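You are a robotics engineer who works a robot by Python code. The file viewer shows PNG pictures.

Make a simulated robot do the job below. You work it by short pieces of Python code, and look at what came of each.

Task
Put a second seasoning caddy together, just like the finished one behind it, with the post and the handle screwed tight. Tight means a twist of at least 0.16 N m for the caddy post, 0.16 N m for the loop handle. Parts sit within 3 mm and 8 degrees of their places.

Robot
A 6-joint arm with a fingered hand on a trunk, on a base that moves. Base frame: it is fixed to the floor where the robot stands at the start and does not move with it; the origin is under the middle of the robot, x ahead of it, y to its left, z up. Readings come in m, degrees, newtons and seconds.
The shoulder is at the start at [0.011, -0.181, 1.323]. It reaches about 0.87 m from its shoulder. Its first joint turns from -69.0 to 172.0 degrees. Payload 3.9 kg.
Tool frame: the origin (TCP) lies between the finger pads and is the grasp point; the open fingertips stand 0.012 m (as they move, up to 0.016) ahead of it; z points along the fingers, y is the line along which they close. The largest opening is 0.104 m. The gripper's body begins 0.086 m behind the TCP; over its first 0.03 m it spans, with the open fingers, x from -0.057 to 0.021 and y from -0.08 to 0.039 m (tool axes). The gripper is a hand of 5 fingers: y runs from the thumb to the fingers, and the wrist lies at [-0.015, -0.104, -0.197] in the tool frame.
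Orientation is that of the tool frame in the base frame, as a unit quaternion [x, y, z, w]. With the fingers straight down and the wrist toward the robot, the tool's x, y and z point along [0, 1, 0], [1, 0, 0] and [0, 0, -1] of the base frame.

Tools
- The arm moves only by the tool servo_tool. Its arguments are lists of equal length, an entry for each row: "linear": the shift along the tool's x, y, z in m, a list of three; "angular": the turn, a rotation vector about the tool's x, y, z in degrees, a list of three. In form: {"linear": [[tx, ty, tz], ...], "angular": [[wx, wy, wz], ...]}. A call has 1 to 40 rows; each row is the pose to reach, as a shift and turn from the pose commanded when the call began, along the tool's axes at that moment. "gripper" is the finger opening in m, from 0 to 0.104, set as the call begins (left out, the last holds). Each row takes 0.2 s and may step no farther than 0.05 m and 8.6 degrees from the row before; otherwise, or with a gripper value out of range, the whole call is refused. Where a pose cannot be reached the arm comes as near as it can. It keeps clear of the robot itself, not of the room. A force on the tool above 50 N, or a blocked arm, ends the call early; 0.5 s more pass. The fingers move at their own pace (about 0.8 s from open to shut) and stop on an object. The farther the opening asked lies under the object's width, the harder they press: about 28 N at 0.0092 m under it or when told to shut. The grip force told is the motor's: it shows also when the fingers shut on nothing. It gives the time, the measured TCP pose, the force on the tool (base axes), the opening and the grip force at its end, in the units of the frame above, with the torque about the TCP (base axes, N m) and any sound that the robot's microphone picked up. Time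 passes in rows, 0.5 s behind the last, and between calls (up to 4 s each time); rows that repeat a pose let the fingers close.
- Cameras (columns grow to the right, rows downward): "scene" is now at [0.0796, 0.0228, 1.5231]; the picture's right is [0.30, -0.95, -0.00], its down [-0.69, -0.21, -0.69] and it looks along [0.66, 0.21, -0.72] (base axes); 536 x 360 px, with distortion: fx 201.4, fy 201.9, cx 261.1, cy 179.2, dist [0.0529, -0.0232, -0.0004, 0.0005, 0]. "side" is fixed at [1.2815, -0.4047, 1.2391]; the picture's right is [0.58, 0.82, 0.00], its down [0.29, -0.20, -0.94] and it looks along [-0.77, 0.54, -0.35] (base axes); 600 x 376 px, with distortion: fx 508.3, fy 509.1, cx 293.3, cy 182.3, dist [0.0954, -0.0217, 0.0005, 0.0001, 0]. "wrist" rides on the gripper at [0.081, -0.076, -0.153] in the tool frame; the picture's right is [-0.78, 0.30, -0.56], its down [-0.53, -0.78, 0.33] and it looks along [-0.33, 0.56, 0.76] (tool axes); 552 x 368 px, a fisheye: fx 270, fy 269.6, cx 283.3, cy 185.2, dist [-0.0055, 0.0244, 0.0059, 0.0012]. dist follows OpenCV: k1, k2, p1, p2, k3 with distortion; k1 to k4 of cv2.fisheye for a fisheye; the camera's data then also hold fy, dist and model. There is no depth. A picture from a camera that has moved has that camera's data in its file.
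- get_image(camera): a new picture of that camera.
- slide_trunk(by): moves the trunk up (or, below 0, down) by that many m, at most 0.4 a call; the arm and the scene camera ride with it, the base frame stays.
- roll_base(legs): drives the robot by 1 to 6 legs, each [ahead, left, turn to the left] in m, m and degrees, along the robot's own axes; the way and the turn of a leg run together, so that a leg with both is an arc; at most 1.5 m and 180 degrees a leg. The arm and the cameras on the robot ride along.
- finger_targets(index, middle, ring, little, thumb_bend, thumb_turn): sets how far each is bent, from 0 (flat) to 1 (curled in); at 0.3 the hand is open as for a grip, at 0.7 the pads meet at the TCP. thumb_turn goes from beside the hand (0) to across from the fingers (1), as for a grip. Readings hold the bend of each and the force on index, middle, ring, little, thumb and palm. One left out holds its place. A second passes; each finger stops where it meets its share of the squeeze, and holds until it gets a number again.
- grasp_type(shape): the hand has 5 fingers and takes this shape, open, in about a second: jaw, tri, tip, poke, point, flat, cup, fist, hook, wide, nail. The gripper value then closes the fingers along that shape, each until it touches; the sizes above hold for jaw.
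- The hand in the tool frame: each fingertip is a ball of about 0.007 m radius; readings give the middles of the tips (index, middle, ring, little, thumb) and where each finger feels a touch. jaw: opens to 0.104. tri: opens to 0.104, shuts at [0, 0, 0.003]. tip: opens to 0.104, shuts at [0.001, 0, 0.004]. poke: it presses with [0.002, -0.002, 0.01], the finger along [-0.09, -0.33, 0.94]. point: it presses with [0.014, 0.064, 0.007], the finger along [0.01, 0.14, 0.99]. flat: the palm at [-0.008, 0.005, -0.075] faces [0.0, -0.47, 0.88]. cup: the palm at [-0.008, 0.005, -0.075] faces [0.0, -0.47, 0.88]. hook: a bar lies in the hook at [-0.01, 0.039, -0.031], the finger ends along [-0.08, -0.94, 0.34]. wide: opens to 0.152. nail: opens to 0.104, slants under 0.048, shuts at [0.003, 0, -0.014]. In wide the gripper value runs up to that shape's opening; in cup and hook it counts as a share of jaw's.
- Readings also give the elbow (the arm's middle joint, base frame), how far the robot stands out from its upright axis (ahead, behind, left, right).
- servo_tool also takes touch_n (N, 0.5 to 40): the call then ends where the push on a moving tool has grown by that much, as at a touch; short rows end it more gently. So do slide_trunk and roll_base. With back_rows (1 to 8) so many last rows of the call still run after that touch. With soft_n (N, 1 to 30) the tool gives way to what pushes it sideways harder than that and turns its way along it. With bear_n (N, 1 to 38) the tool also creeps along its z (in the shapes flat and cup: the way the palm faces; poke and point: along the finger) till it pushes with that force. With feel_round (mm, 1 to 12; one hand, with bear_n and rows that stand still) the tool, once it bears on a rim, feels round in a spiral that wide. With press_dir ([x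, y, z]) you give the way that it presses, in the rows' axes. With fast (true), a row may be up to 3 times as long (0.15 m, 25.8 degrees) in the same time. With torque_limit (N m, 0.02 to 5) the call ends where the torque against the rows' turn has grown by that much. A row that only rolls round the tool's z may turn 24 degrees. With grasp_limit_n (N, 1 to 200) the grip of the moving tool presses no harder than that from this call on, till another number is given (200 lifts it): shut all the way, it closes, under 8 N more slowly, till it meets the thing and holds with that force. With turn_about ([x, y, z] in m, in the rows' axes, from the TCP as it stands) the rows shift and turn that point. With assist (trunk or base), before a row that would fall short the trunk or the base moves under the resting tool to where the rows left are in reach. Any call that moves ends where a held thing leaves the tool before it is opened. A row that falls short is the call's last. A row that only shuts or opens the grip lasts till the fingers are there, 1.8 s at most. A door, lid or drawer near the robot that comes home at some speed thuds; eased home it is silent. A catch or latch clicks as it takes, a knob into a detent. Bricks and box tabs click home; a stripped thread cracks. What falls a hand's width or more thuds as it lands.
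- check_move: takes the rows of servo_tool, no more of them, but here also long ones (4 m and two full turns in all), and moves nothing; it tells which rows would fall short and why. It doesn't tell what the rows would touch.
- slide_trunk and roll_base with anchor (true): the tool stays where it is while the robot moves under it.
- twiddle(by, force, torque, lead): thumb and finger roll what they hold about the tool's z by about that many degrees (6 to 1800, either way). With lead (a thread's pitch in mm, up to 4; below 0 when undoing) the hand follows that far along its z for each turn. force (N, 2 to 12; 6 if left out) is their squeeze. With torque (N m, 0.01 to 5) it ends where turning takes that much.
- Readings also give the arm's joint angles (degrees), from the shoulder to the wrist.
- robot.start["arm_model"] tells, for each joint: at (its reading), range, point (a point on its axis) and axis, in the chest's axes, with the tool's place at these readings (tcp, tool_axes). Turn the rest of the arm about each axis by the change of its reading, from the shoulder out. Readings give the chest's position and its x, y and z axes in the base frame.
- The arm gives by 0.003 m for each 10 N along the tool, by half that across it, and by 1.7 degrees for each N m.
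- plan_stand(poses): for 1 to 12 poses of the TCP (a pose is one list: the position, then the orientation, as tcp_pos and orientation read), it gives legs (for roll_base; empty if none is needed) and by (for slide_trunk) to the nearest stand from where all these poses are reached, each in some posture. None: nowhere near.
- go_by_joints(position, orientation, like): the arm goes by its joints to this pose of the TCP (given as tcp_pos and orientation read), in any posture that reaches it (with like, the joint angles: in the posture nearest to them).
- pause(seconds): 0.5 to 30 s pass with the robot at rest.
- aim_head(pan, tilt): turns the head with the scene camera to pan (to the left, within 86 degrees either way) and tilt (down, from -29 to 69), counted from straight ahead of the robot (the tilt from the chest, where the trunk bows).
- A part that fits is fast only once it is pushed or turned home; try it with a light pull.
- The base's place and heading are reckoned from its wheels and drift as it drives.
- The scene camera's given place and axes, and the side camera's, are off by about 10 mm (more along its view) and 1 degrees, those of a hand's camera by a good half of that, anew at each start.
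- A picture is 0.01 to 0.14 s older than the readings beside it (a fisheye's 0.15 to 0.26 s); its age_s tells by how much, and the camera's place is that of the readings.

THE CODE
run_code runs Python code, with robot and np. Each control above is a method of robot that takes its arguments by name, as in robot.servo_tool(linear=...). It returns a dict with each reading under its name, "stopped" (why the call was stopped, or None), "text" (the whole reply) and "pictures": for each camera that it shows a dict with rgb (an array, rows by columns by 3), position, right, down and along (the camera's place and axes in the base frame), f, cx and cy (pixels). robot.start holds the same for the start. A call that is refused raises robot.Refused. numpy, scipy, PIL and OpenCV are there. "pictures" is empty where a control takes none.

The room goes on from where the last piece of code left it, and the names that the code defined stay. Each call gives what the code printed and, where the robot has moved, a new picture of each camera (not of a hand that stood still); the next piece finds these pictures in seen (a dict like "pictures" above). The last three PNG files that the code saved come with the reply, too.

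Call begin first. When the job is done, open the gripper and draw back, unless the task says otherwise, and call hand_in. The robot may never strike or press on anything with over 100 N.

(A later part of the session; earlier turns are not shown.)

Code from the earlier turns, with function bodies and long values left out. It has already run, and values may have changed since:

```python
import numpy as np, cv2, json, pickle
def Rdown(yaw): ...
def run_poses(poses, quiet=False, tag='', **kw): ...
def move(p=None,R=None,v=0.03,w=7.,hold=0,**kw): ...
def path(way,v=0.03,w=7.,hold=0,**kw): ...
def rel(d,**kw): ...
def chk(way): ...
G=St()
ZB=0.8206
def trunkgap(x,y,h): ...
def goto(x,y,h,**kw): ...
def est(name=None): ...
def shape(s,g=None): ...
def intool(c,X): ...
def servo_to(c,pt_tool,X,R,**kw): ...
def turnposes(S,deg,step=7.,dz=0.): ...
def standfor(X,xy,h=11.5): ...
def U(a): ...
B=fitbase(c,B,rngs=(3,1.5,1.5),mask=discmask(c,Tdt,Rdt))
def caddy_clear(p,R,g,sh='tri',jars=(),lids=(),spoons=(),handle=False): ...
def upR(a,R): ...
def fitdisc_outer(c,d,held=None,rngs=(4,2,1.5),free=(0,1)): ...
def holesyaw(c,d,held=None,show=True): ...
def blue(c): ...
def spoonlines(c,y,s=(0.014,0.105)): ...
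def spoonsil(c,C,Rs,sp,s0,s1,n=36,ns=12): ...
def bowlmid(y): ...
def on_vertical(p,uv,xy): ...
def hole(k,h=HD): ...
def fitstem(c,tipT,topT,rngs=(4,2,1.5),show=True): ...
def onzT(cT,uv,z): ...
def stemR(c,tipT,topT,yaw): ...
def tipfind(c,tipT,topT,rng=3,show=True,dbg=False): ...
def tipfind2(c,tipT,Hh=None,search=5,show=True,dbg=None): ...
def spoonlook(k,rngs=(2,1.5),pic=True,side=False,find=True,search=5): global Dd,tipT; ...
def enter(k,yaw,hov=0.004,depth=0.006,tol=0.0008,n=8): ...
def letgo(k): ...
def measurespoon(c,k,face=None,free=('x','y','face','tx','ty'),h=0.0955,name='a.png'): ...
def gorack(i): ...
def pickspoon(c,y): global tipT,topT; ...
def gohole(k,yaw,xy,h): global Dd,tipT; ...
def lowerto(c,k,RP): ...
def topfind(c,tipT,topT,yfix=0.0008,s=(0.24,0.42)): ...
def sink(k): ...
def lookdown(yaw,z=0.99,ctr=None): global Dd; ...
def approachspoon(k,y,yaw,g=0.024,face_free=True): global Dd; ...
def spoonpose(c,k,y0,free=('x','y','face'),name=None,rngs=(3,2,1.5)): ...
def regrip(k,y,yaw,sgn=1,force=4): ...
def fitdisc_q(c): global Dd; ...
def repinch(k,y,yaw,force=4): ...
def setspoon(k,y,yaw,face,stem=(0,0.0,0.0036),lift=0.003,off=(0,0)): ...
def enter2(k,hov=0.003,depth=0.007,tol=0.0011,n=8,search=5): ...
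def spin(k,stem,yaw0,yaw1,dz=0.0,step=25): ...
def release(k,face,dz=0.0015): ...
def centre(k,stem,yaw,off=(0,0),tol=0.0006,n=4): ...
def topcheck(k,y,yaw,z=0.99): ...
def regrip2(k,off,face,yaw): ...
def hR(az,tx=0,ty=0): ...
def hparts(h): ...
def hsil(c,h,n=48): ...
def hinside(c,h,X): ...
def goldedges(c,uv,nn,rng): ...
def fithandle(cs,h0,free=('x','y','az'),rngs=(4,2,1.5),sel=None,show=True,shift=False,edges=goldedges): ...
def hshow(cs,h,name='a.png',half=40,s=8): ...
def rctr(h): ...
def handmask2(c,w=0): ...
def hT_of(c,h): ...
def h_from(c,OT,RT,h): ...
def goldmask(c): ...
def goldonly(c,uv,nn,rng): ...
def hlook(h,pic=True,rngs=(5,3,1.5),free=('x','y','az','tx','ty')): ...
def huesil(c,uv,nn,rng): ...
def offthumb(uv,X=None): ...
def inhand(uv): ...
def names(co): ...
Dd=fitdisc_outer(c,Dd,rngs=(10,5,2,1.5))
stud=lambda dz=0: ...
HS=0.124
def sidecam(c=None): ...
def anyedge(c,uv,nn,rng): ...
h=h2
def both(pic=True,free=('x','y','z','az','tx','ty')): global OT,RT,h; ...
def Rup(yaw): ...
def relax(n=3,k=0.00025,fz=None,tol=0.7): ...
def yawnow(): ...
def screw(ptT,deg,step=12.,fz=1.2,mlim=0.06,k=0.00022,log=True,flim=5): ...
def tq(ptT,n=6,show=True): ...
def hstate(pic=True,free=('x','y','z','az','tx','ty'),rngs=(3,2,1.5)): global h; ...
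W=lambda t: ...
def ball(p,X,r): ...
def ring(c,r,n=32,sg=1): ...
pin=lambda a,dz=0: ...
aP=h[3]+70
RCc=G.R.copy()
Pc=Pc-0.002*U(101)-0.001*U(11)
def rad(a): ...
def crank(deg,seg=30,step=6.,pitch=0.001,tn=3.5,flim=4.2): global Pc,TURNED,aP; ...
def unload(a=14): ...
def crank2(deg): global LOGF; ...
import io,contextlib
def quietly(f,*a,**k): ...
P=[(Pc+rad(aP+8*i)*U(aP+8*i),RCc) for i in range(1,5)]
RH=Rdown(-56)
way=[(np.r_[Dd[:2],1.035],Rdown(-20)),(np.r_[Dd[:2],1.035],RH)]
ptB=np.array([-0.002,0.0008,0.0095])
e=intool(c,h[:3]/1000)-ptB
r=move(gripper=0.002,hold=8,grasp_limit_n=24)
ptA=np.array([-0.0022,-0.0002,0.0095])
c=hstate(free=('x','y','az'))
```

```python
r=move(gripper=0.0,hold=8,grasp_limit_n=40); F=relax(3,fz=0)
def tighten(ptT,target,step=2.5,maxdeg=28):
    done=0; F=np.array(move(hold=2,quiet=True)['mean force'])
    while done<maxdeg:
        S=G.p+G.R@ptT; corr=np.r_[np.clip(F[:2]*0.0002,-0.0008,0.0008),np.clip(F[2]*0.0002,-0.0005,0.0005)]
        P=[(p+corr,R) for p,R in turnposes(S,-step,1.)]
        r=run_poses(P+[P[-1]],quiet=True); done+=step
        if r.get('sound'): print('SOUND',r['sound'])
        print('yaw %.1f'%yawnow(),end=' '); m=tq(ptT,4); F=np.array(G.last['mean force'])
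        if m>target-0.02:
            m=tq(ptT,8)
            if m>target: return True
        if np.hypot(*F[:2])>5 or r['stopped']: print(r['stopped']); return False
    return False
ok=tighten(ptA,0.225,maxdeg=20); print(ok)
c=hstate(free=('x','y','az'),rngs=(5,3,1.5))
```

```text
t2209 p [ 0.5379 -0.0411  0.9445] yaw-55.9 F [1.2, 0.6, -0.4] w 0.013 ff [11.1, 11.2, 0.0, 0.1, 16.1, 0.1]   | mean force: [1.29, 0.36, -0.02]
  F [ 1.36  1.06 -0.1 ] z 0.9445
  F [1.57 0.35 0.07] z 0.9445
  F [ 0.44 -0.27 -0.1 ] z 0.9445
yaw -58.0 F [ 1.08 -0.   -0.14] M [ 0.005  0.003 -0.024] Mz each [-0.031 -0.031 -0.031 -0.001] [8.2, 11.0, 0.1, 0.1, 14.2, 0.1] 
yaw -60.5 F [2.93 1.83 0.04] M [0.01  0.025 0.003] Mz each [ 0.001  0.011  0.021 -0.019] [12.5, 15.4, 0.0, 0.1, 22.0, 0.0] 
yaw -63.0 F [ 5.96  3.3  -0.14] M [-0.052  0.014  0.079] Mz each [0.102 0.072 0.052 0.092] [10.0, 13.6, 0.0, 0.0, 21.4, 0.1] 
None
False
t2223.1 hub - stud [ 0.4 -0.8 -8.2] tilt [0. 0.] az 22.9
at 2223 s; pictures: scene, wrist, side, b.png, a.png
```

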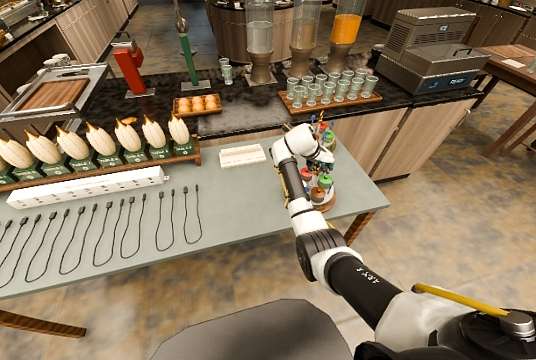

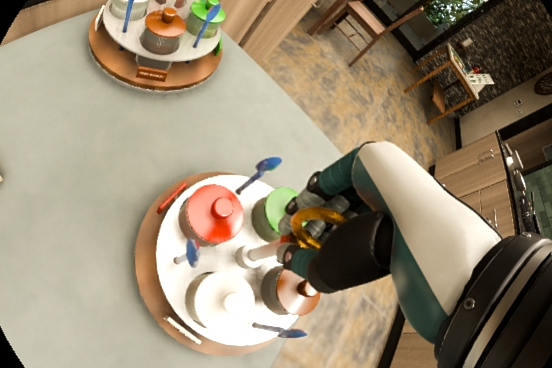

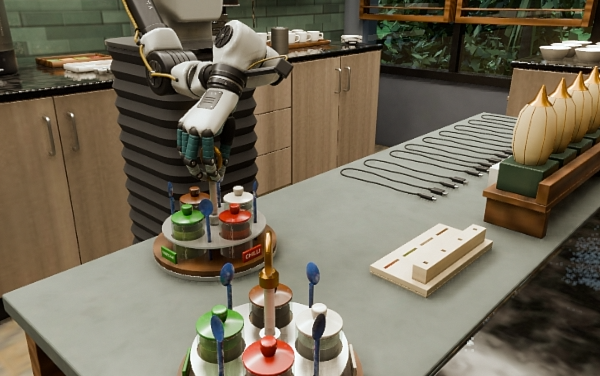

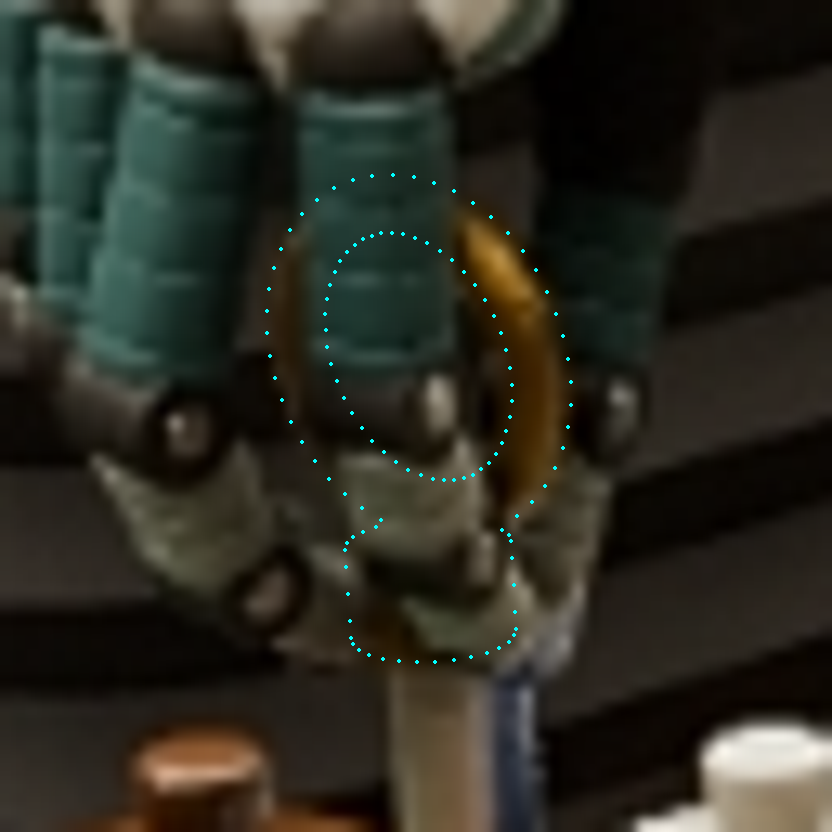

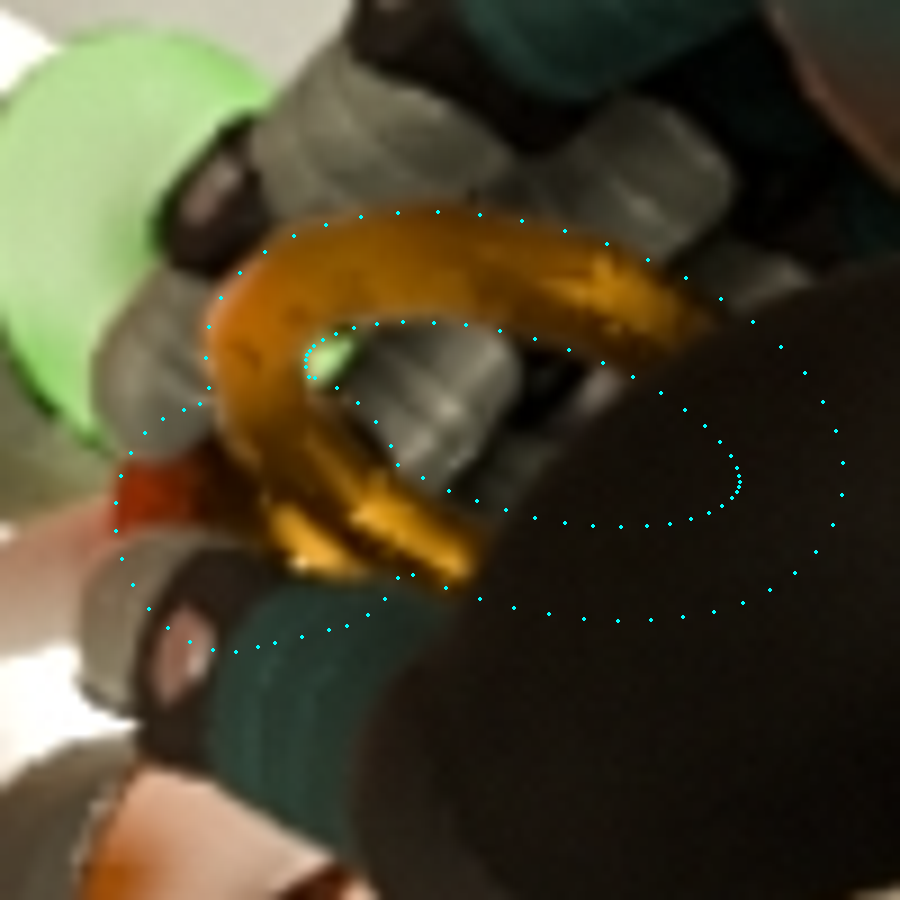

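```python
print(G.last['fingertips'])
r=move(gripper=0.006,grasp_limit_n=10,hold=4)
r=move(gripper=0.012,grasp_limit_n=3,hold=4)
r=move(gripper=0.024,hold=4,quiet=True); r=move(gripper=0.036,hold=5,grasp_limit_n=4)
c=hstate(free=('x','y','az'),rngs=(5,3,1.5),pic=False); print(Dd[:2],(intool(c,h[:3]/1000)*1000).round(1))
r=rel([0,0,0.075],v=0.005,touch_n=1.8,hold=4); assert r['stopped'] is None
c=hstate(free=('x','y','z','az','tx','ty')); print(Dd[:2])
```

```text
[[0.005, 0.0086, 0.0018], [-0.0154, 0.0131, 0.0026], [-0.0269, 0.007, 0.0003], [-0.0431, 0.0084, -0.0116], [-0.0006, -0.0107, 0.0027]]
 t2225 p [ 0.5425 -0.0404  0.9459] yaw-63.2 F [-0.9, -2.0, 2.0] w 0.0116 ff [4.0, 7.8, 0.0, 0.0, 4.2, 0.0]   | mean force: [-0.42, -0.37, 0.6]
 t2226 p [ 0.5427 -0.0389  0.9447] yaw-63.2 F [1.0, -0.5, 1.3] w 0.0117 ff [1.3, 1.9, 0.0, 0.0, 0.8, 0.0]   | mean force: [0.07, -0.67, 1.33]
 t2230 p [ 0.5423 -0.0388  0.9444] yaw-63.2 F [0.7, 0.4, -1.1] w 0.0345 ff [0.0, 0.0, 0.1, 0.1, 0.0, 0.0]   | mean force: [-0.13, -0.06, -0.06]
t2229.7 hub - stud [ 0.6  0.5 -8.2] tilt [0. 0.] az 29.8
[ 0.5357 -0.0431] [-6.2  0.8  7.7]
 t2234 p [ 0.5402 -0.041   1.0218] yaw-63.2 F [-0.5, 0.4, -0.5] w 0.0345 ff [0.1, 0.1, 0.0, 0.1, 0.0, 0.1]   | mean force: [0.0, 0.1, -0.09]
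t2233.7 hub - stud [ 0.2 -0.  -8.2] tilt [-0.6 -0.5] az 29.7
[ 0.5371 -0.0436]
at 2234 s; pictures: scene, wrist, side, b.png, a.png
```

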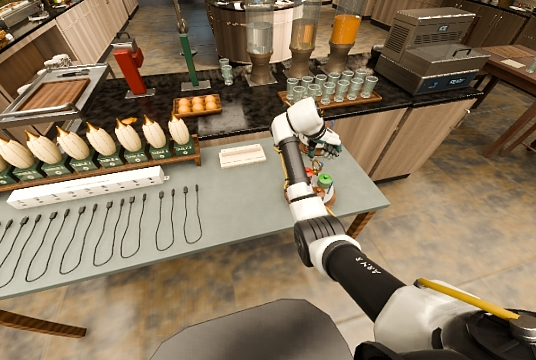

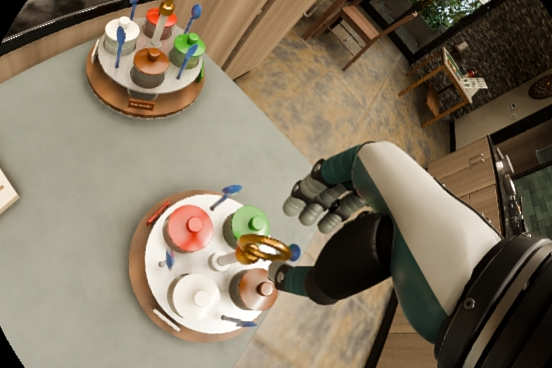

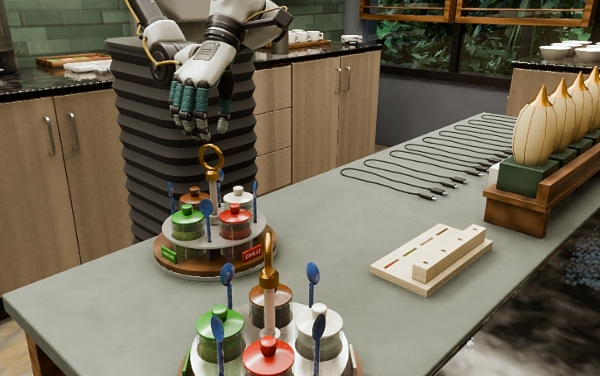

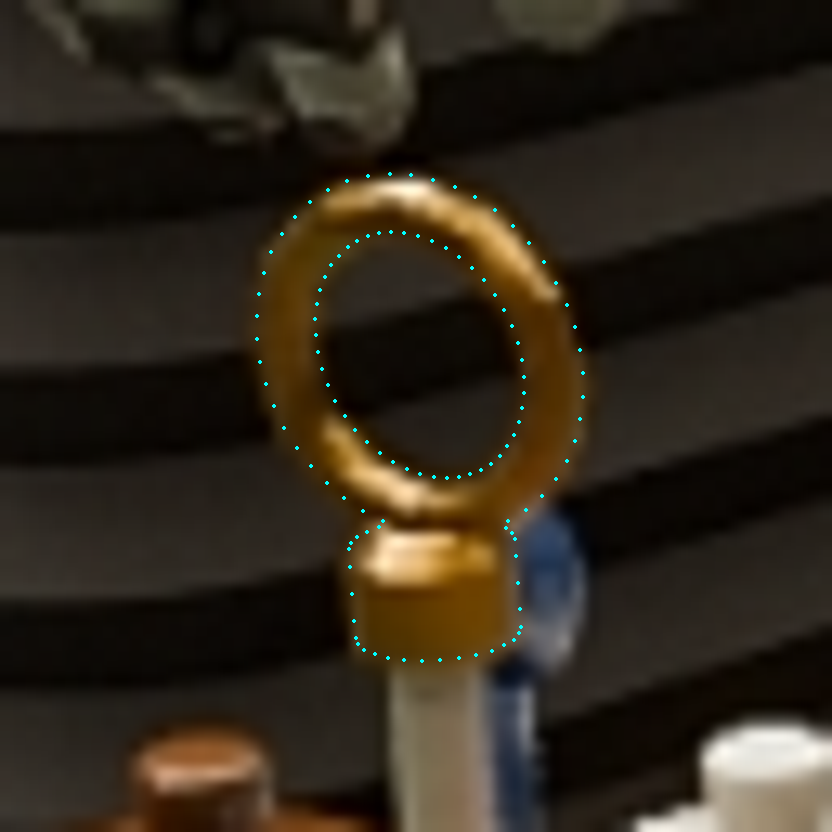

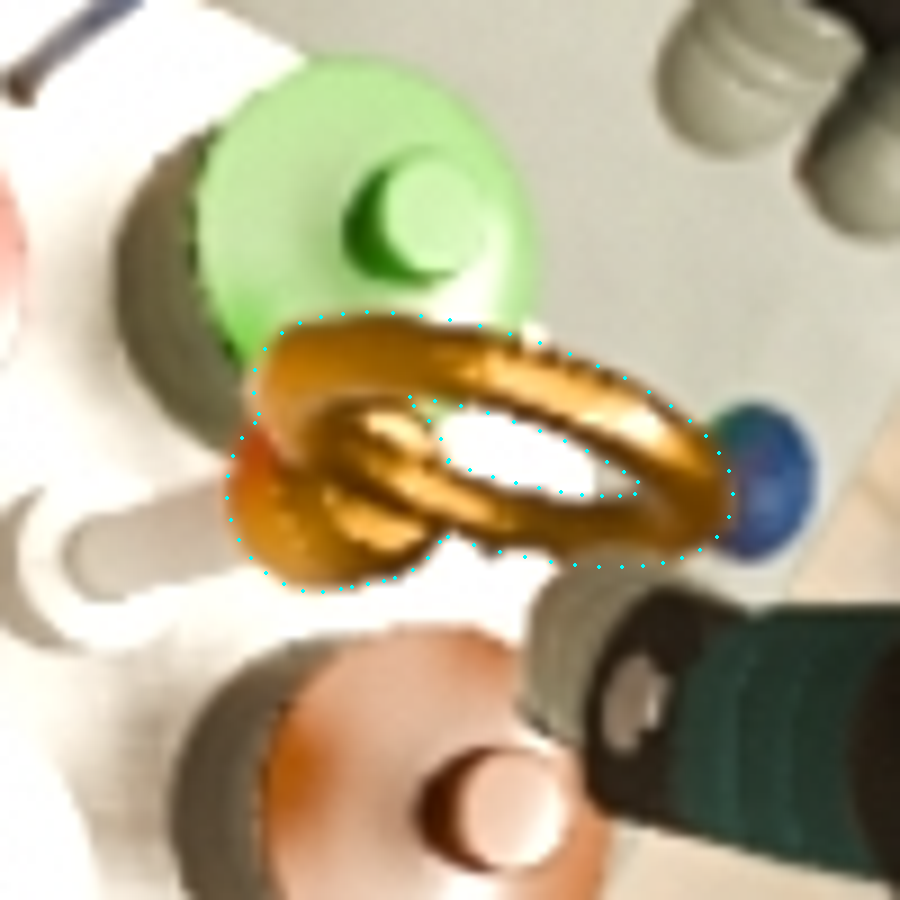

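```python
shape('tri',0.024)
ptW=np.array([0.0002,-0.0002,0.0026])
ltop=lambda:np.array([Dd[0],Dd[1],ZB+HS-0.0088+0.0585])
def wing(yaw):
    R=Rdown(yaw); c=est(); fitdisc_q(c)
    servo_to(c,ptW,ltop()+[0,0,0.022],R,v=0.005,w=4,hold=4,gripper=0.024)
    c=hstate(pic=False,free=('x','y','az')); servo_to(c,ptW,ltop()+[0,0,0.02],R,v=0.004,hold=1)
    r=rel([0,0,-0.02],v=0.003,touch_n=1.8,hold=1,quiet=True); assert r['stopped'] is None; move(hold=4,quiet=True)
    for i in range(3):
        c=hstate(free=('x','y','az')); e=intool(c,np.r_[0.5*(h[:2]/1000+Dd[:2]),ltop()[2]])-ptW; print('  offset',(e*1000).round(1))
        if np.linalg.norm(e)<0.0008: break
        rel(0.8*G.R@e,hold=3,quiet=True)
    return c
h[4:6]=0
c=wing(h[3]-90)
r=move(gripper=0.012,hold=4,grasp_limit_n=4,quiet=True)
r=move(gripper=0.0,hold=9,grasp_limit_n=4); print(r['fingertips'],r.get('touch'))
c=hstate(free=('x','y','az'))
```

```text
t2238.2 hub - stud [ 0.4  0.  -8.2] tilt [0. 0.] az 30.3
t2241.6 hub - stud [ 0.2  0.1 -8.2] tilt [0. 0.] az 29.1
  offset [0.7 0.3 0.9]
t2242.5 hub - stud [ 0.2  0.1 -8.2] tilt [0. 0.] az 28.9
  offset [ 0.1  0.2 -0.5]
 t2247 p [ 0.5369 -0.0433  0.9968] yaw-60.1 F [0.2, -0.4, 0.4] w 0.0007 ff [3.7, 2.5, 0.1, 0.0, 5.3, 0.1]   | mean force: [0.23, -0.67, 0.21]
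[[0.0088, 0.009, 0.0034], [-0.0087, 0.0093, 0.0043], [-0.0239, -0.0057, -0.0622], [-0.0367, -0.0065, -0.0682], [0.0004, -0.0098, 0.0036]] [[0.0093, 0.0042, 0.0052], [-0.0081, 0.0042, 0.0046], None, None, [-0.0002, -0.0041, 0.0027]]
t2246.7 hub - stud [ 0.1  0.1 -8.2] tilt [0. 0.] az 29.9
at 2247 s; pictures: scene, wrist, side, b.png, a.png
```

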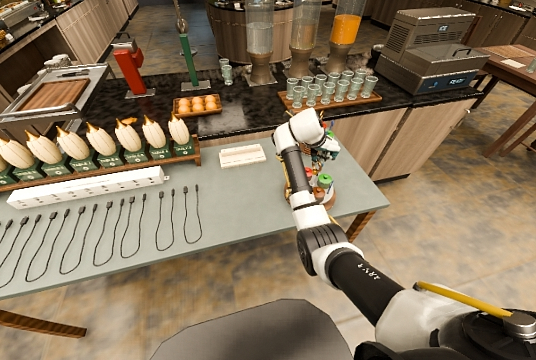

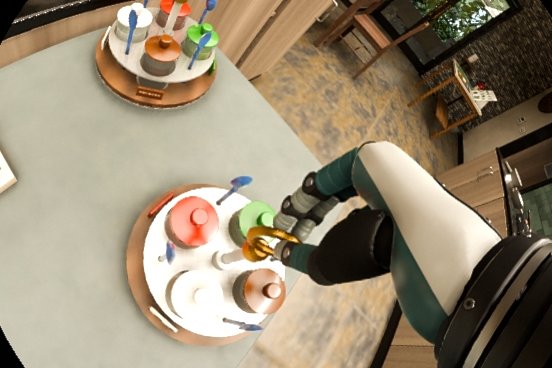

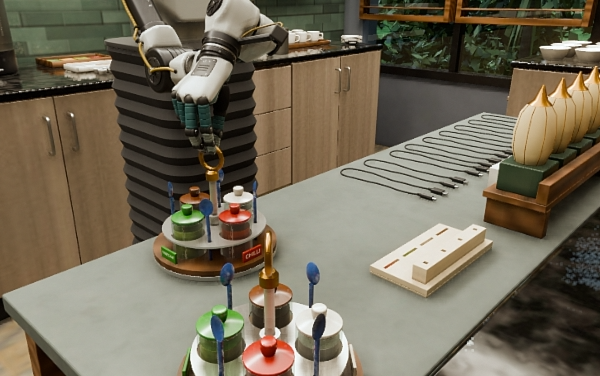

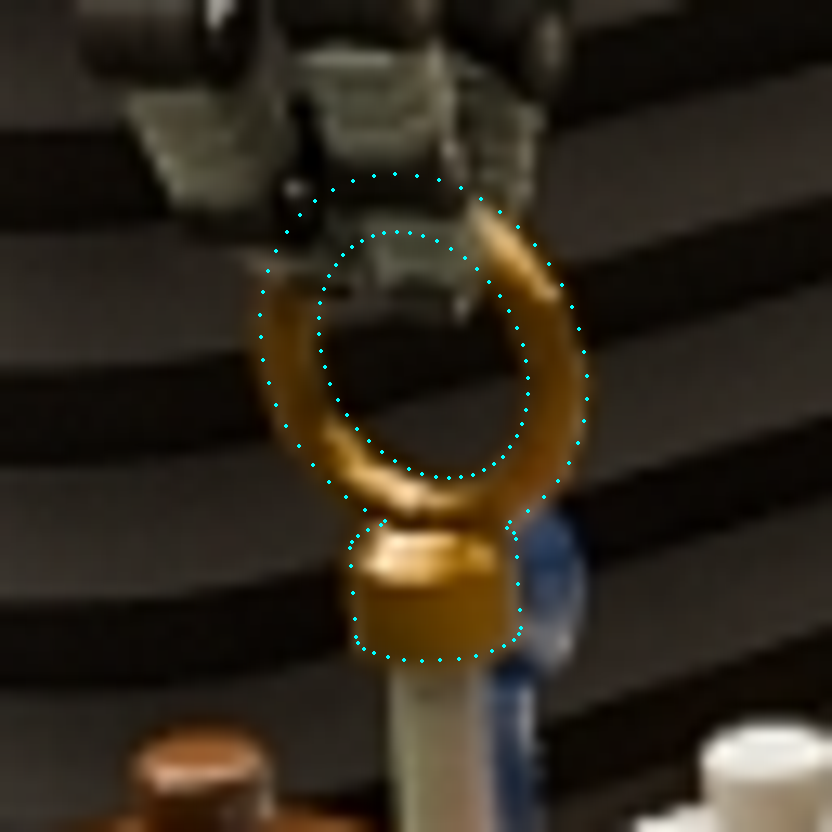

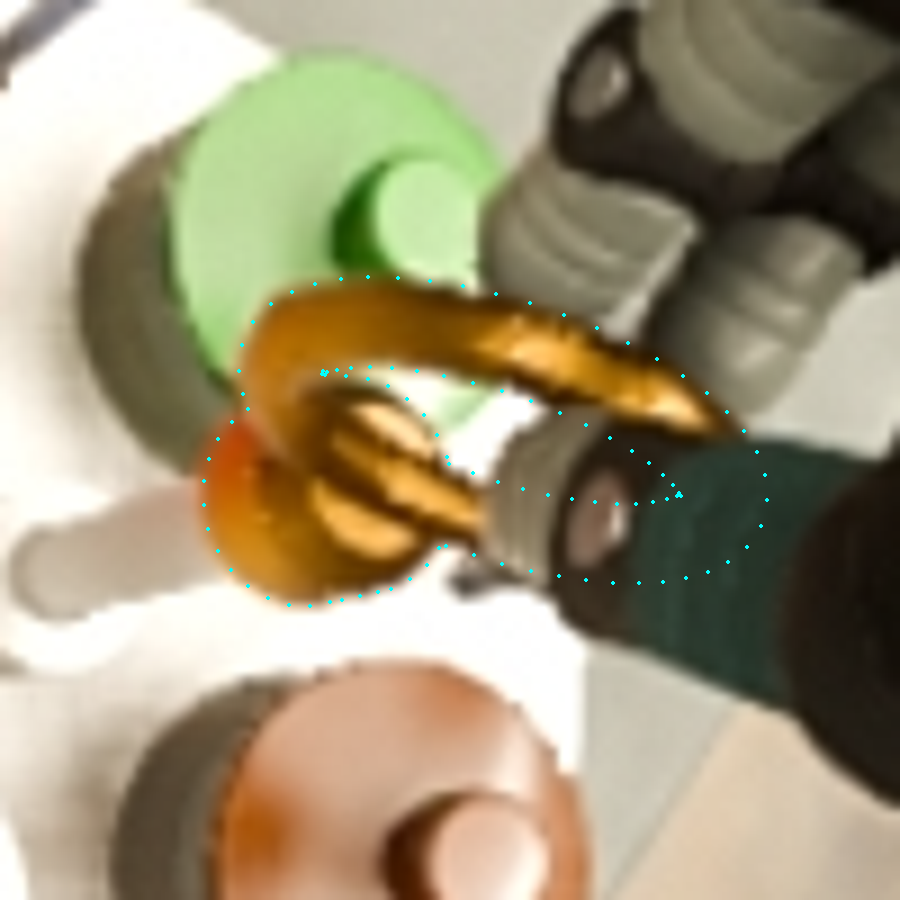

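```python
r=move(gripper=0.0,hold=8,grasp_limit_n=12); relax(3,fz=0,k=0.0003)
r=move(gripper=0.0,hold=8,grasp_limit_n=22); relax(3,fz=0,k=0.0003); print(G.last['fingertips'])
def tighten(ptT,target,step=3,maxdeg=28,k=0.0003):
    done=0; F=np.array(move(hold=2,quiet=True)['mean force'])
    while done<maxdeg:
        S=G.p+G.R@ptT; corr=np.r_[np.clip(F[:2]*k,-0.0009,0.0009),np.clip(F[2]*0.0002,-0.0005,0.0005)]
        P=[(p+corr,R) for p,R in turnposes(S,-step,1.)]
        r=run_poses(P+[P[-1]],quiet=True); done+=step
        if r.get('sound'): print('SOUND',r['sound'])
        m=tq(ptT,4,False); F=np.array(G.last['mean force']); ff=G.last['finger forces']
        with contextlib.redirect_stdout(io.StringIO()): hstate(pic=False,free=('x','y','az'),rngs=(4,2,1.5))
        print('yaw %.1f loop az %.1f Mz %.3f'%(yawnow(),h[3],m),F,ff,np.array(G.last['fingertips'])[[0,1,4]].ravel()*1000)
        if m>target-0.02:
            m=tq(ptT,8)
            if m>target: return True
        if np.hypot(*F[:2])>3.5 or r['stopped']: print('halt',r['stopped']); return False
    return False
ok=tighten(ptW,0.225,maxdeg=24); print(ok)
c=hstate(free=('x','y','az'))
```

```text
t2249 p [ 0.5369 -0.0434  0.9965] yaw-60.1 F [1.1, -1.2, 0.6] w 0.0008 ff [7.1, 6.1, 0.0, 0.0, 12.1, 0.1]   | mean force: [0.34, -1.2, 0.01]
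  F [ 0.19 -1.34 -0.13] z 0.9965
  F [ 0.8  -0.37  0.06] z 0.9966
  F [ 0.35 -0.93  1.58] z 0.9943
 t2255 p [ 0.5378 -0.0431  0.9947] yaw-60.1 F [3.6, 2.9, -1.0] w 0.0005 ff [10.7, 9.4, 0.0, 0.0, 21.8, 0.0]   | mean force: [2.28, 2.83, -0.11]
  F [2.95 3.65 0.07] z 0.9947
  F [1.4  3.24 0.4 ] z 0.9963
  F [ 0.52  1.32 -0.03] z 0.9964
[[0.0063, 0.0085, 0.0038], [-0.0111, 0.0084, 0.0043], [-0.0252, -0.0042, -0.0654], [-0.0373, -0.0063, -0.07], [-0.0027, -0.0075, 0.0036]]
yaw -62.8 loop az 24.8 Mz 0.015 [-1.3  -1.61 -0.26] [10.4, 10.8, 0.0, 0.0, 20.6, 0.0] [ 9.9  7.9  4.2 -6.6  8.   3.7  0.  -8.8  3. ]
yaw -65.8 loop az 20.1 Mz 0.071 [ 2.89 -1.02  0.01] [11.7, 10.1, 0.0, 0.1, 20.3, 0.0] [  2.9   9.3   3.7 -11.8   8.3   4.3  -1.2  -8.6   3.3]
yaw -68.8 loop az 30.6 Mz 0.033 [0.24 0.66 0.34] [8.4, 11.9, 0.1, 0.0, 19.9, 0.0] [10.   5.4  3.7 -7.8  9.6  4.3 -3.2 -9.7  2.8]
yaw -71.8 loop az 20.4 Mz 0.018 [-0.07 -1.51  0.04] [12.6, 10.7, 0.0, 0.0, 20.9, 0.0] [ 6.9  6.7  4.6 -6.1  7.8  3.7  0.6 -9.   2.3]
yaw -74.8 loop az 18.3 Mz 0.035 [-3.72 -3.18  1.45] [12.4, 11.6, 0.1, 0.1, 22.2, 0.1] [ 7.5  7.5  4.1 -9.1  7.1  3.1  0.2 -8.8  2.7]
halt None
False
t2276.6 hub - stud [ 0.5 -0.1 -8.2] tilt [0. 0.] az 19.0
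at 2277 s; pictures: scene, wrist, side, b.png, a.png
```

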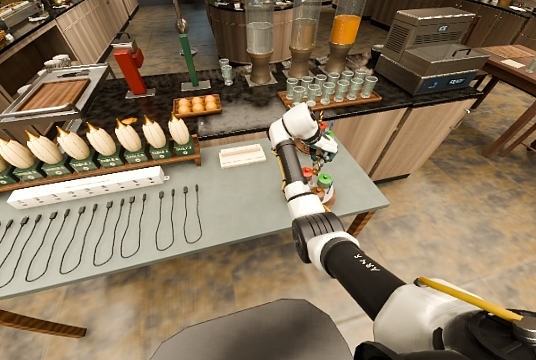

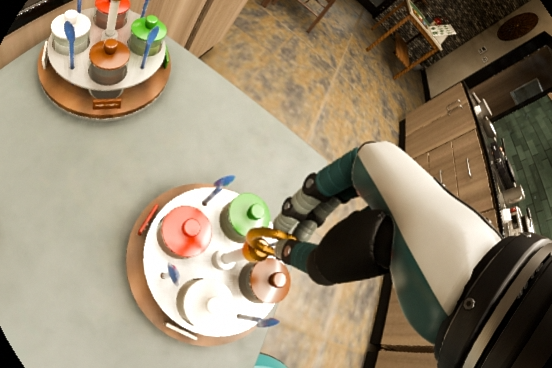

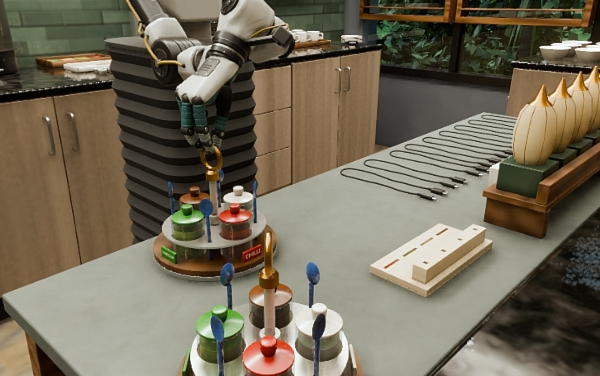

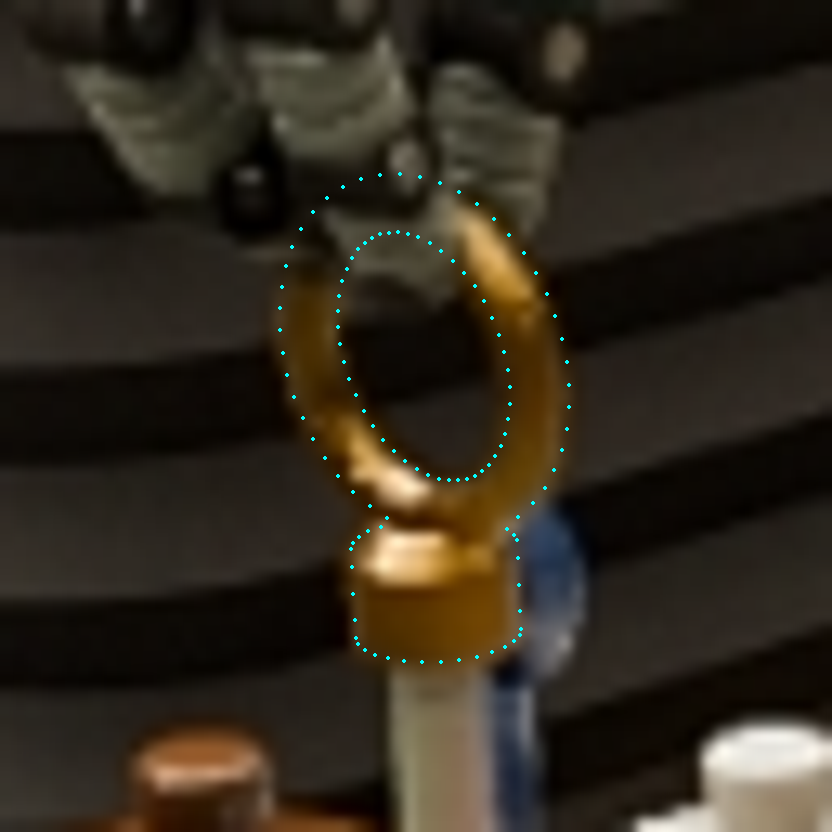

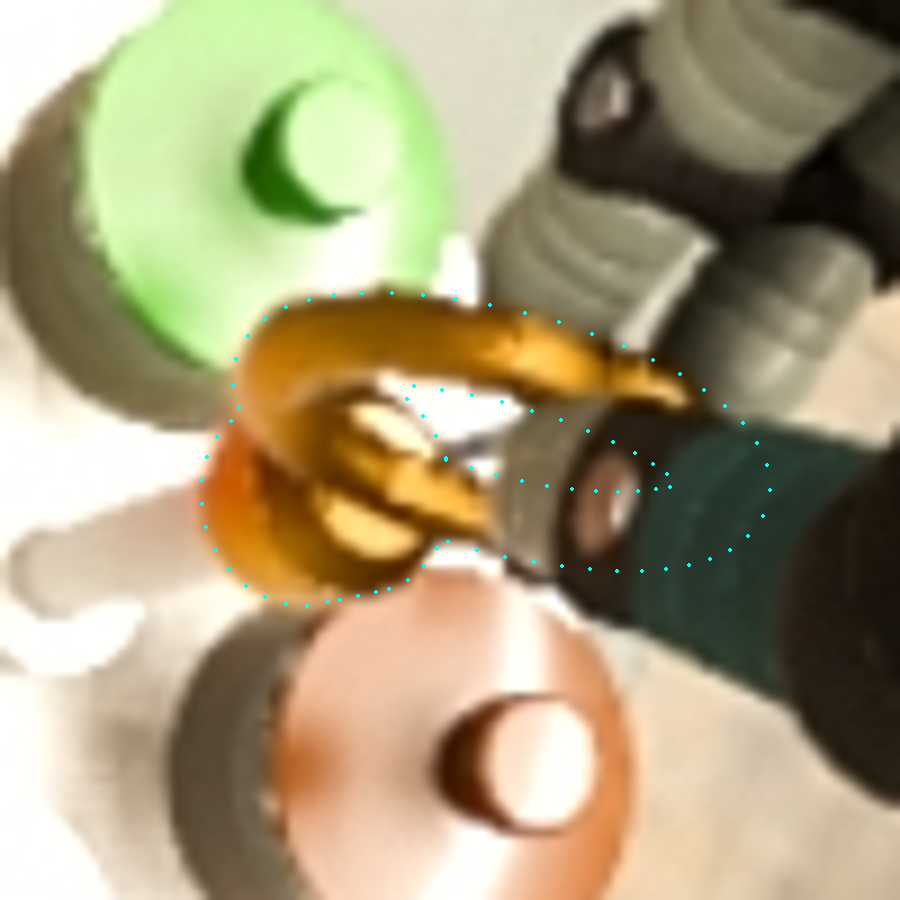

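```python
r=move(gripper=0.0,grasp_limit_n=8,hold=3,quiet=True); r=move(gripper=0.0,grasp_limit_n=2,hold=3,quiet=True)
r=move(gripper=0.012,hold=4,quiet=True); r=move(gripper=0.024,hold=4,grasp_limit_n=4)
r=rel([0,0,0.04],v=0.005,touch_n=1.8,hold=3); assert r['stopped'] is None
c=hstate(free=('x','y','z','az'),pic=False); print(Dd[:2])
path([(np.r_[G.p[:2],1.06],G.R),(np.r_[G.p[:2],1.06],Rdown(-30)),(np.r_[G.p[:2],1.06],Rdown(20))],v=0.012,w=6,quiet=True)
st=standfor(Dd,(0.55,-0.35),38); print(np.round(st,3),trunkgap(*st))
goto(*st)
way=[(np.r_[Dd[:2],1.06],Rdown(60)),(np.r_[Dd[:2],1.035],Rdown(h[3]+90))]; print(chk(way+[(np.r_[Dd[:2],0.996],Rdown(h[3]+90)),(np.r_[Dd[:2],0.996],Rdown(60))]))
```

```text
t2283 p [ 0.5379 -0.0429  0.9957] yaw-75.2 F [-0.1, 0.4, -0.6] w 0.0223 ff [0.0, 0.1, 0.1, 0.1, 0.0, 0.0]   | mean force: [0.12, -0.1, -0.01]
 t2285 p [ 0.5382 -0.0423  1.0373] yaw-75.2 F [-0.2, -0.3, -0.1] w 0.0223 ff [0.0, 0.1, 0.0, 0.1, 0.0, 0.1]   | mean force: [-0.02, -0.17, 0.35]
t2285.2 hub - stud [ 0.1 -0.  -8.7] tilt [0. 0.] az 17.2
[ 0.5359 -0.0428]
[-0.113 -0.106 38.   ] 0.33786687576062624
roll t2293 p [ 0.5377 -0.05    1.0614] yaw46.0 F [0.4, 1.1, -0.2] w 0.0223 ff [0.0, 0.0, 0.0, 0.0, 0.0, 0.0]  
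  base [-0.1141, -0.1141, 38.1] q [32.2, 25.7, 0.0, 99.5, 30.2, -93.4, -2.2]
(np.float64(0.1), np.float64(8.0), array([ 29.,  26.,   0.,  91.,  39., -85., -18.]))
at 2293 s; pictures: scene, wrist, side
```

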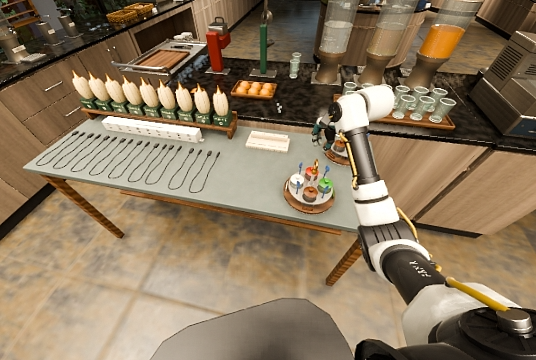

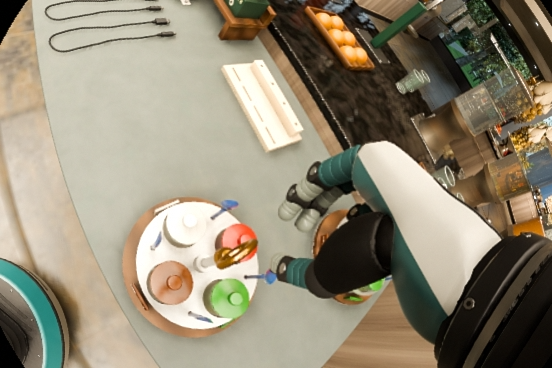

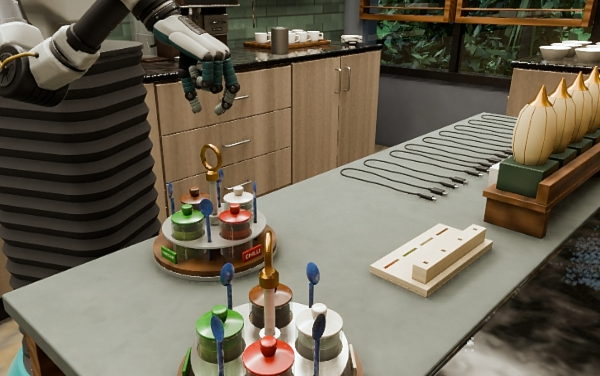

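```python
path(way,v=0.012,w=5,hold=5,quiet=True)
c=est(); Dd=fitdisc_outer(c,Dd,rngs=(10,5,2,1.5)); B[:2]=Dd[:2]; holesyaw(c,Dd)
def hstate(pic=True,free=('x','y','az'),rngs=(3,2,1.5)):
    global h
    c=est(); fitdisc_q(c); h[:3]=stud(-0.0087)*1000; h[4:6]=0
    h=fithandle(c,h,free=('x','y','az'),rngs=rngs,edges=anyedge,show=False)
    print('t%.1f hub - stud'%G.last['clock'],(h[:3]-stud()*1000).round(1),'az %.1f'%h[3])
    if pic: hshow(c,h,'a.png',half=50,s=9)
    return c
c=hstate(); az0=h[3]
c=wing(h[3]+90)
M0z=tq(ptW,10)
```

```text
disc [ 0.5325 -0.0498  0.8531 11.6     0.0561  0.0275  0.0901] n 117 med 0.20 inl 99
holes []
t2296.2 hub - stud [-0.   0.1 -8.7] az 18.0
t2297.9 hub - stud [ 0.2  0.2 -8.7] az 17.4
t2301.7 hub - stud [ 0.5  0.5 -8.7] az 17.2
  offset [-0.7  0.4 -0.3]
t2302.6 hub - stud [ 0.5  0.3 -8.7] az 17.4
  offset [-0.1  0.1 -0.5]
F [-0.   -0.02  0.04] M [-0.004 -0.     0.009] Mz each [-0.   -0.01  0.01  0.01  0.01  0.01 -0.01  0.04  0.02  0.01] [0.0, 0.0, 0.0, 0.1, 0.1, 0.0]
at 2308 s; pictures: scene, wrist, side, a.png
```

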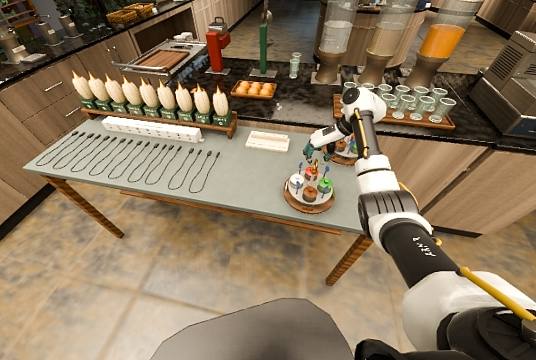

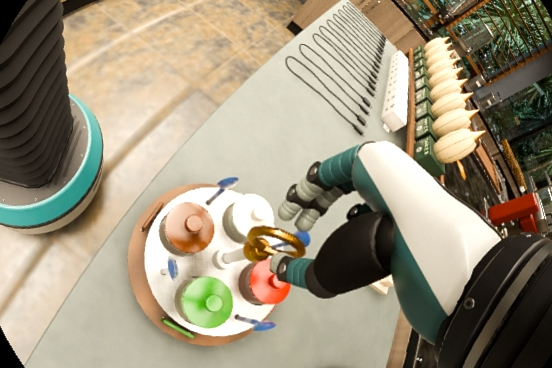

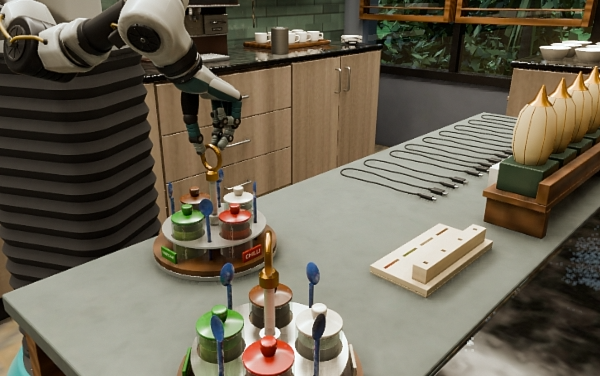

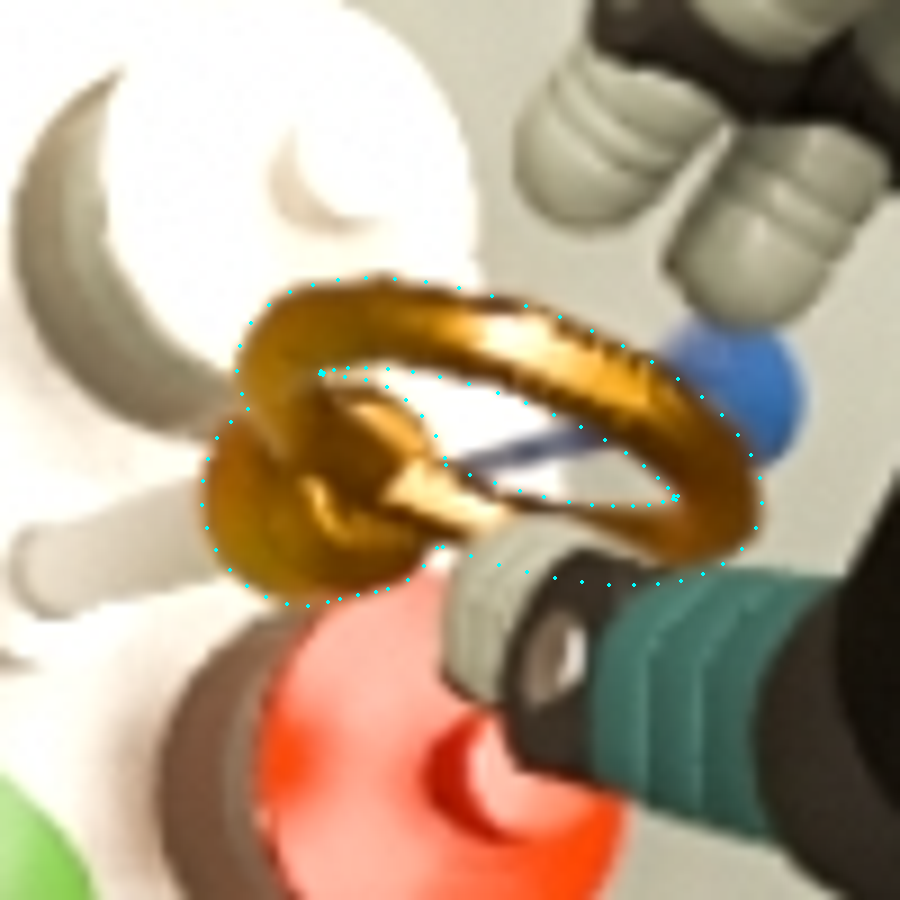

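```python
r=move(gripper=0.012,hold=4,grasp_limit_n=4,quiet=True)
r=move(gripper=0.0,hold=8,grasp_limit_n=4,quiet=True); print(r.get('touch'))
r=move(gripper=0.0,hold=5,grasp_limit_n=12,quiet=True); relax(2,fz=0,k=0.0003)
r=move(gripper=0.0,hold=3,grasp_limit_n=25)
def twist(deg,lim):
    S=G.p+G.R@ptW; y0_=yawnow()
    r=run_poses(turnposes(S,-deg,1.),torque_limit=lim,quiet=True); print('turned %.1f'%(y0_-yawnow()),r['stopped'],r['moment'],r['contact_force'],r.get('sound'))
    m=tq(ptW,4); print((np.array(G.last['fingertips'])[[0,1,4]]*1000).tolist()); hstate(rngs=(4,2,1.5)); return m
m=twist(14,0.15)
```

```text
[[0.0086, 0.0039, 0.0046], [-0.0089, 0.0039, 0.0038], None, None, [0.0004, -0.0046, 0.0039]]
  F [-0.02  0.22 -0.04] z 0.9964
 t2315 p [ 0.5329 -0.0489  0.9957] yaw107.9 F [-1.2, -0.2, 0.2] w 0.0045 ff [10.9, 10.9, 0.1, 0.0, 22.5, 0.0]   | mean force: [-0.88, 0.08, 0.25]
turned 14.0 None [0.06, 0.08, 0.21] [-4.3, 0.5, 0.2] None
F [-2.97  1.28  0.14] M [ 0.054 -0.005  0.051] Mz each [-0.009 -0.019  0.141  0.091] [10.2, 14.1, 0.1, 0.0, 22.4, 0.0] 
[[6.1000000000000005, 7.5, 2.8], [-11.700000000000001, 9.0, 3.9], [-3.7, -8.5, 1.7]]
t2320.8 hub - stud [ 0.3  0.2 -8.7] az 11.6
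at 2321 s; pictures: scene, wrist, side, a.png
```

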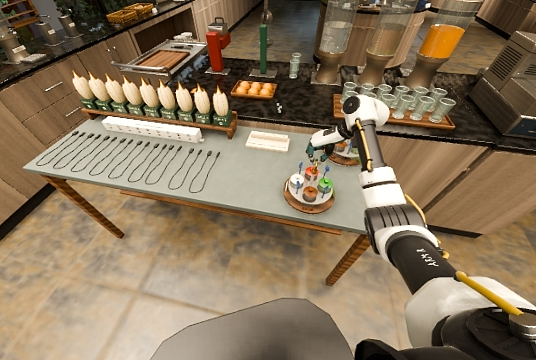

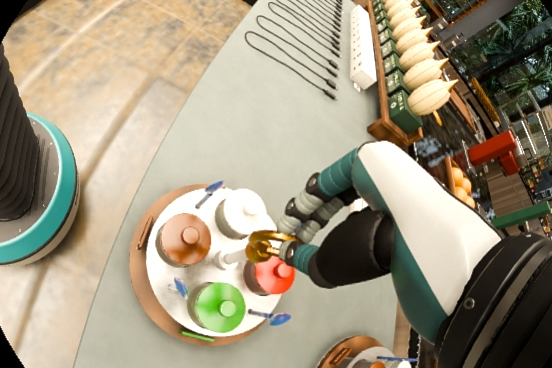

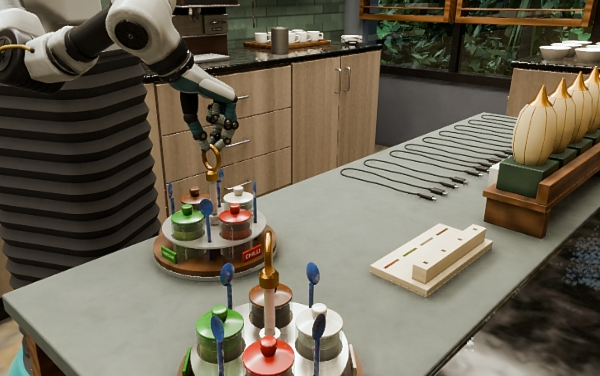

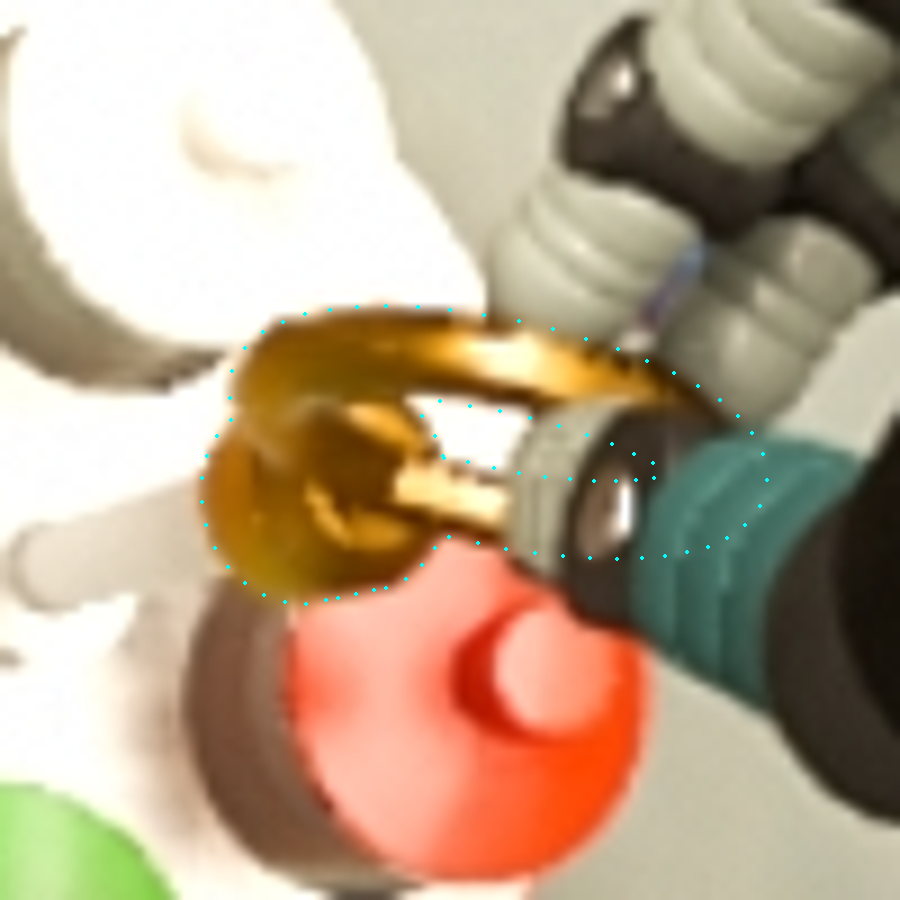

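```python
r=move(gripper=0.0,grasp_limit_n=8,hold=3,quiet=True); r=move(gripper=0.0,grasp_limit_n=2,hold=3,quiet=True)
r=move(gripper=0.012,hold=4,quiet=True); r=move(gripper=0.024,hold=4,grasp_limit_n=4)
r=rel([0,0,0.04],v=0.005,touch_n=1.8,hold=3); assert r['stopped'] is None
c=hstate(); print(Dd[:2])
shape('jaw'); move(gripper=0.06,grasp_limit_n=200,hold=4,quiet=True)
for b_,t_ in ((0.6,0.6),(0.64,0.65),(0.66,0.67),(0.66,0.67)):
    r=robot.finger_targets(index=0.42,middle=0.42,ring=b_,little=0.42,thumb_bend=t_); G.last=r; print(r['bend'],r['fingertips'])
```

```text
t2326 p [ 0.5329 -0.051   0.9968] yaw94.1 F [0.1, 0.0, -0.2] w 0.0233 ff [0.0, 0.0, 0.1, 0.0, 0.0, 0.1]   | mean force: [-0.1, -0.01, -0.28]
 t2329 p [ 0.5347 -0.051   1.0376] yaw94.1 F [0.5, -0.1, -0.1] w 0.0234 ff [0.0, 0.1, 0.1, 0.0, 0.1, 0.1]   | mean force: [0.06, -0.01, 0.1]
t2328.8 hub - stud [ 0.2  0.1 -8.7] az 11.1
[ 0.5336 -0.0494]
[0.42, 0.42, 0.6, 0.45, 0.53, 1.0] [[0.0066, 0.0425, 0.0041], [-0.0117, 0.043, 0.0039], [-0.0269, 0.0209, -0.0005], [-0.0417, 0.0427, -0.0122], [0.0018, -0.0226, 0.0034]]
[0.42, 0.42, 0.64, 0.45, 0.66, 1.0] [[0.0066, 0.0425, 0.0041], [-0.0117, 0.043, 0.0039], [-0.0271, 0.0157, 0.0005], [-0.0417, 0.0427, -0.0122], [0.0022, -0.0152, 0.0028]]
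[0.42, 0.42, 0.66, 0.44, 0.68, 1.0] [[0.0066, 0.0425, 0.0041], [-0.0117, 0.043, 0.0039], [-0.0272, 0.0132, 0.0003], [-0.0417, 0.0427, -0.0122], [0.0034, -0.0121, 0.0032]]
[0.42, 0.42, 0.66, 0.44, 0.68, 1.0] [[0.0066, 0.0425, 0.0041], [-0.0117, 0.043, 0.0039], [-0.0272, 0.0132, 0.0003], [-0.0417, 0.0427, -0.0122], [0.0034, -0.0121, 0.0032]]
at 2336 s; pictures: scene, wrist, side, a.png
```

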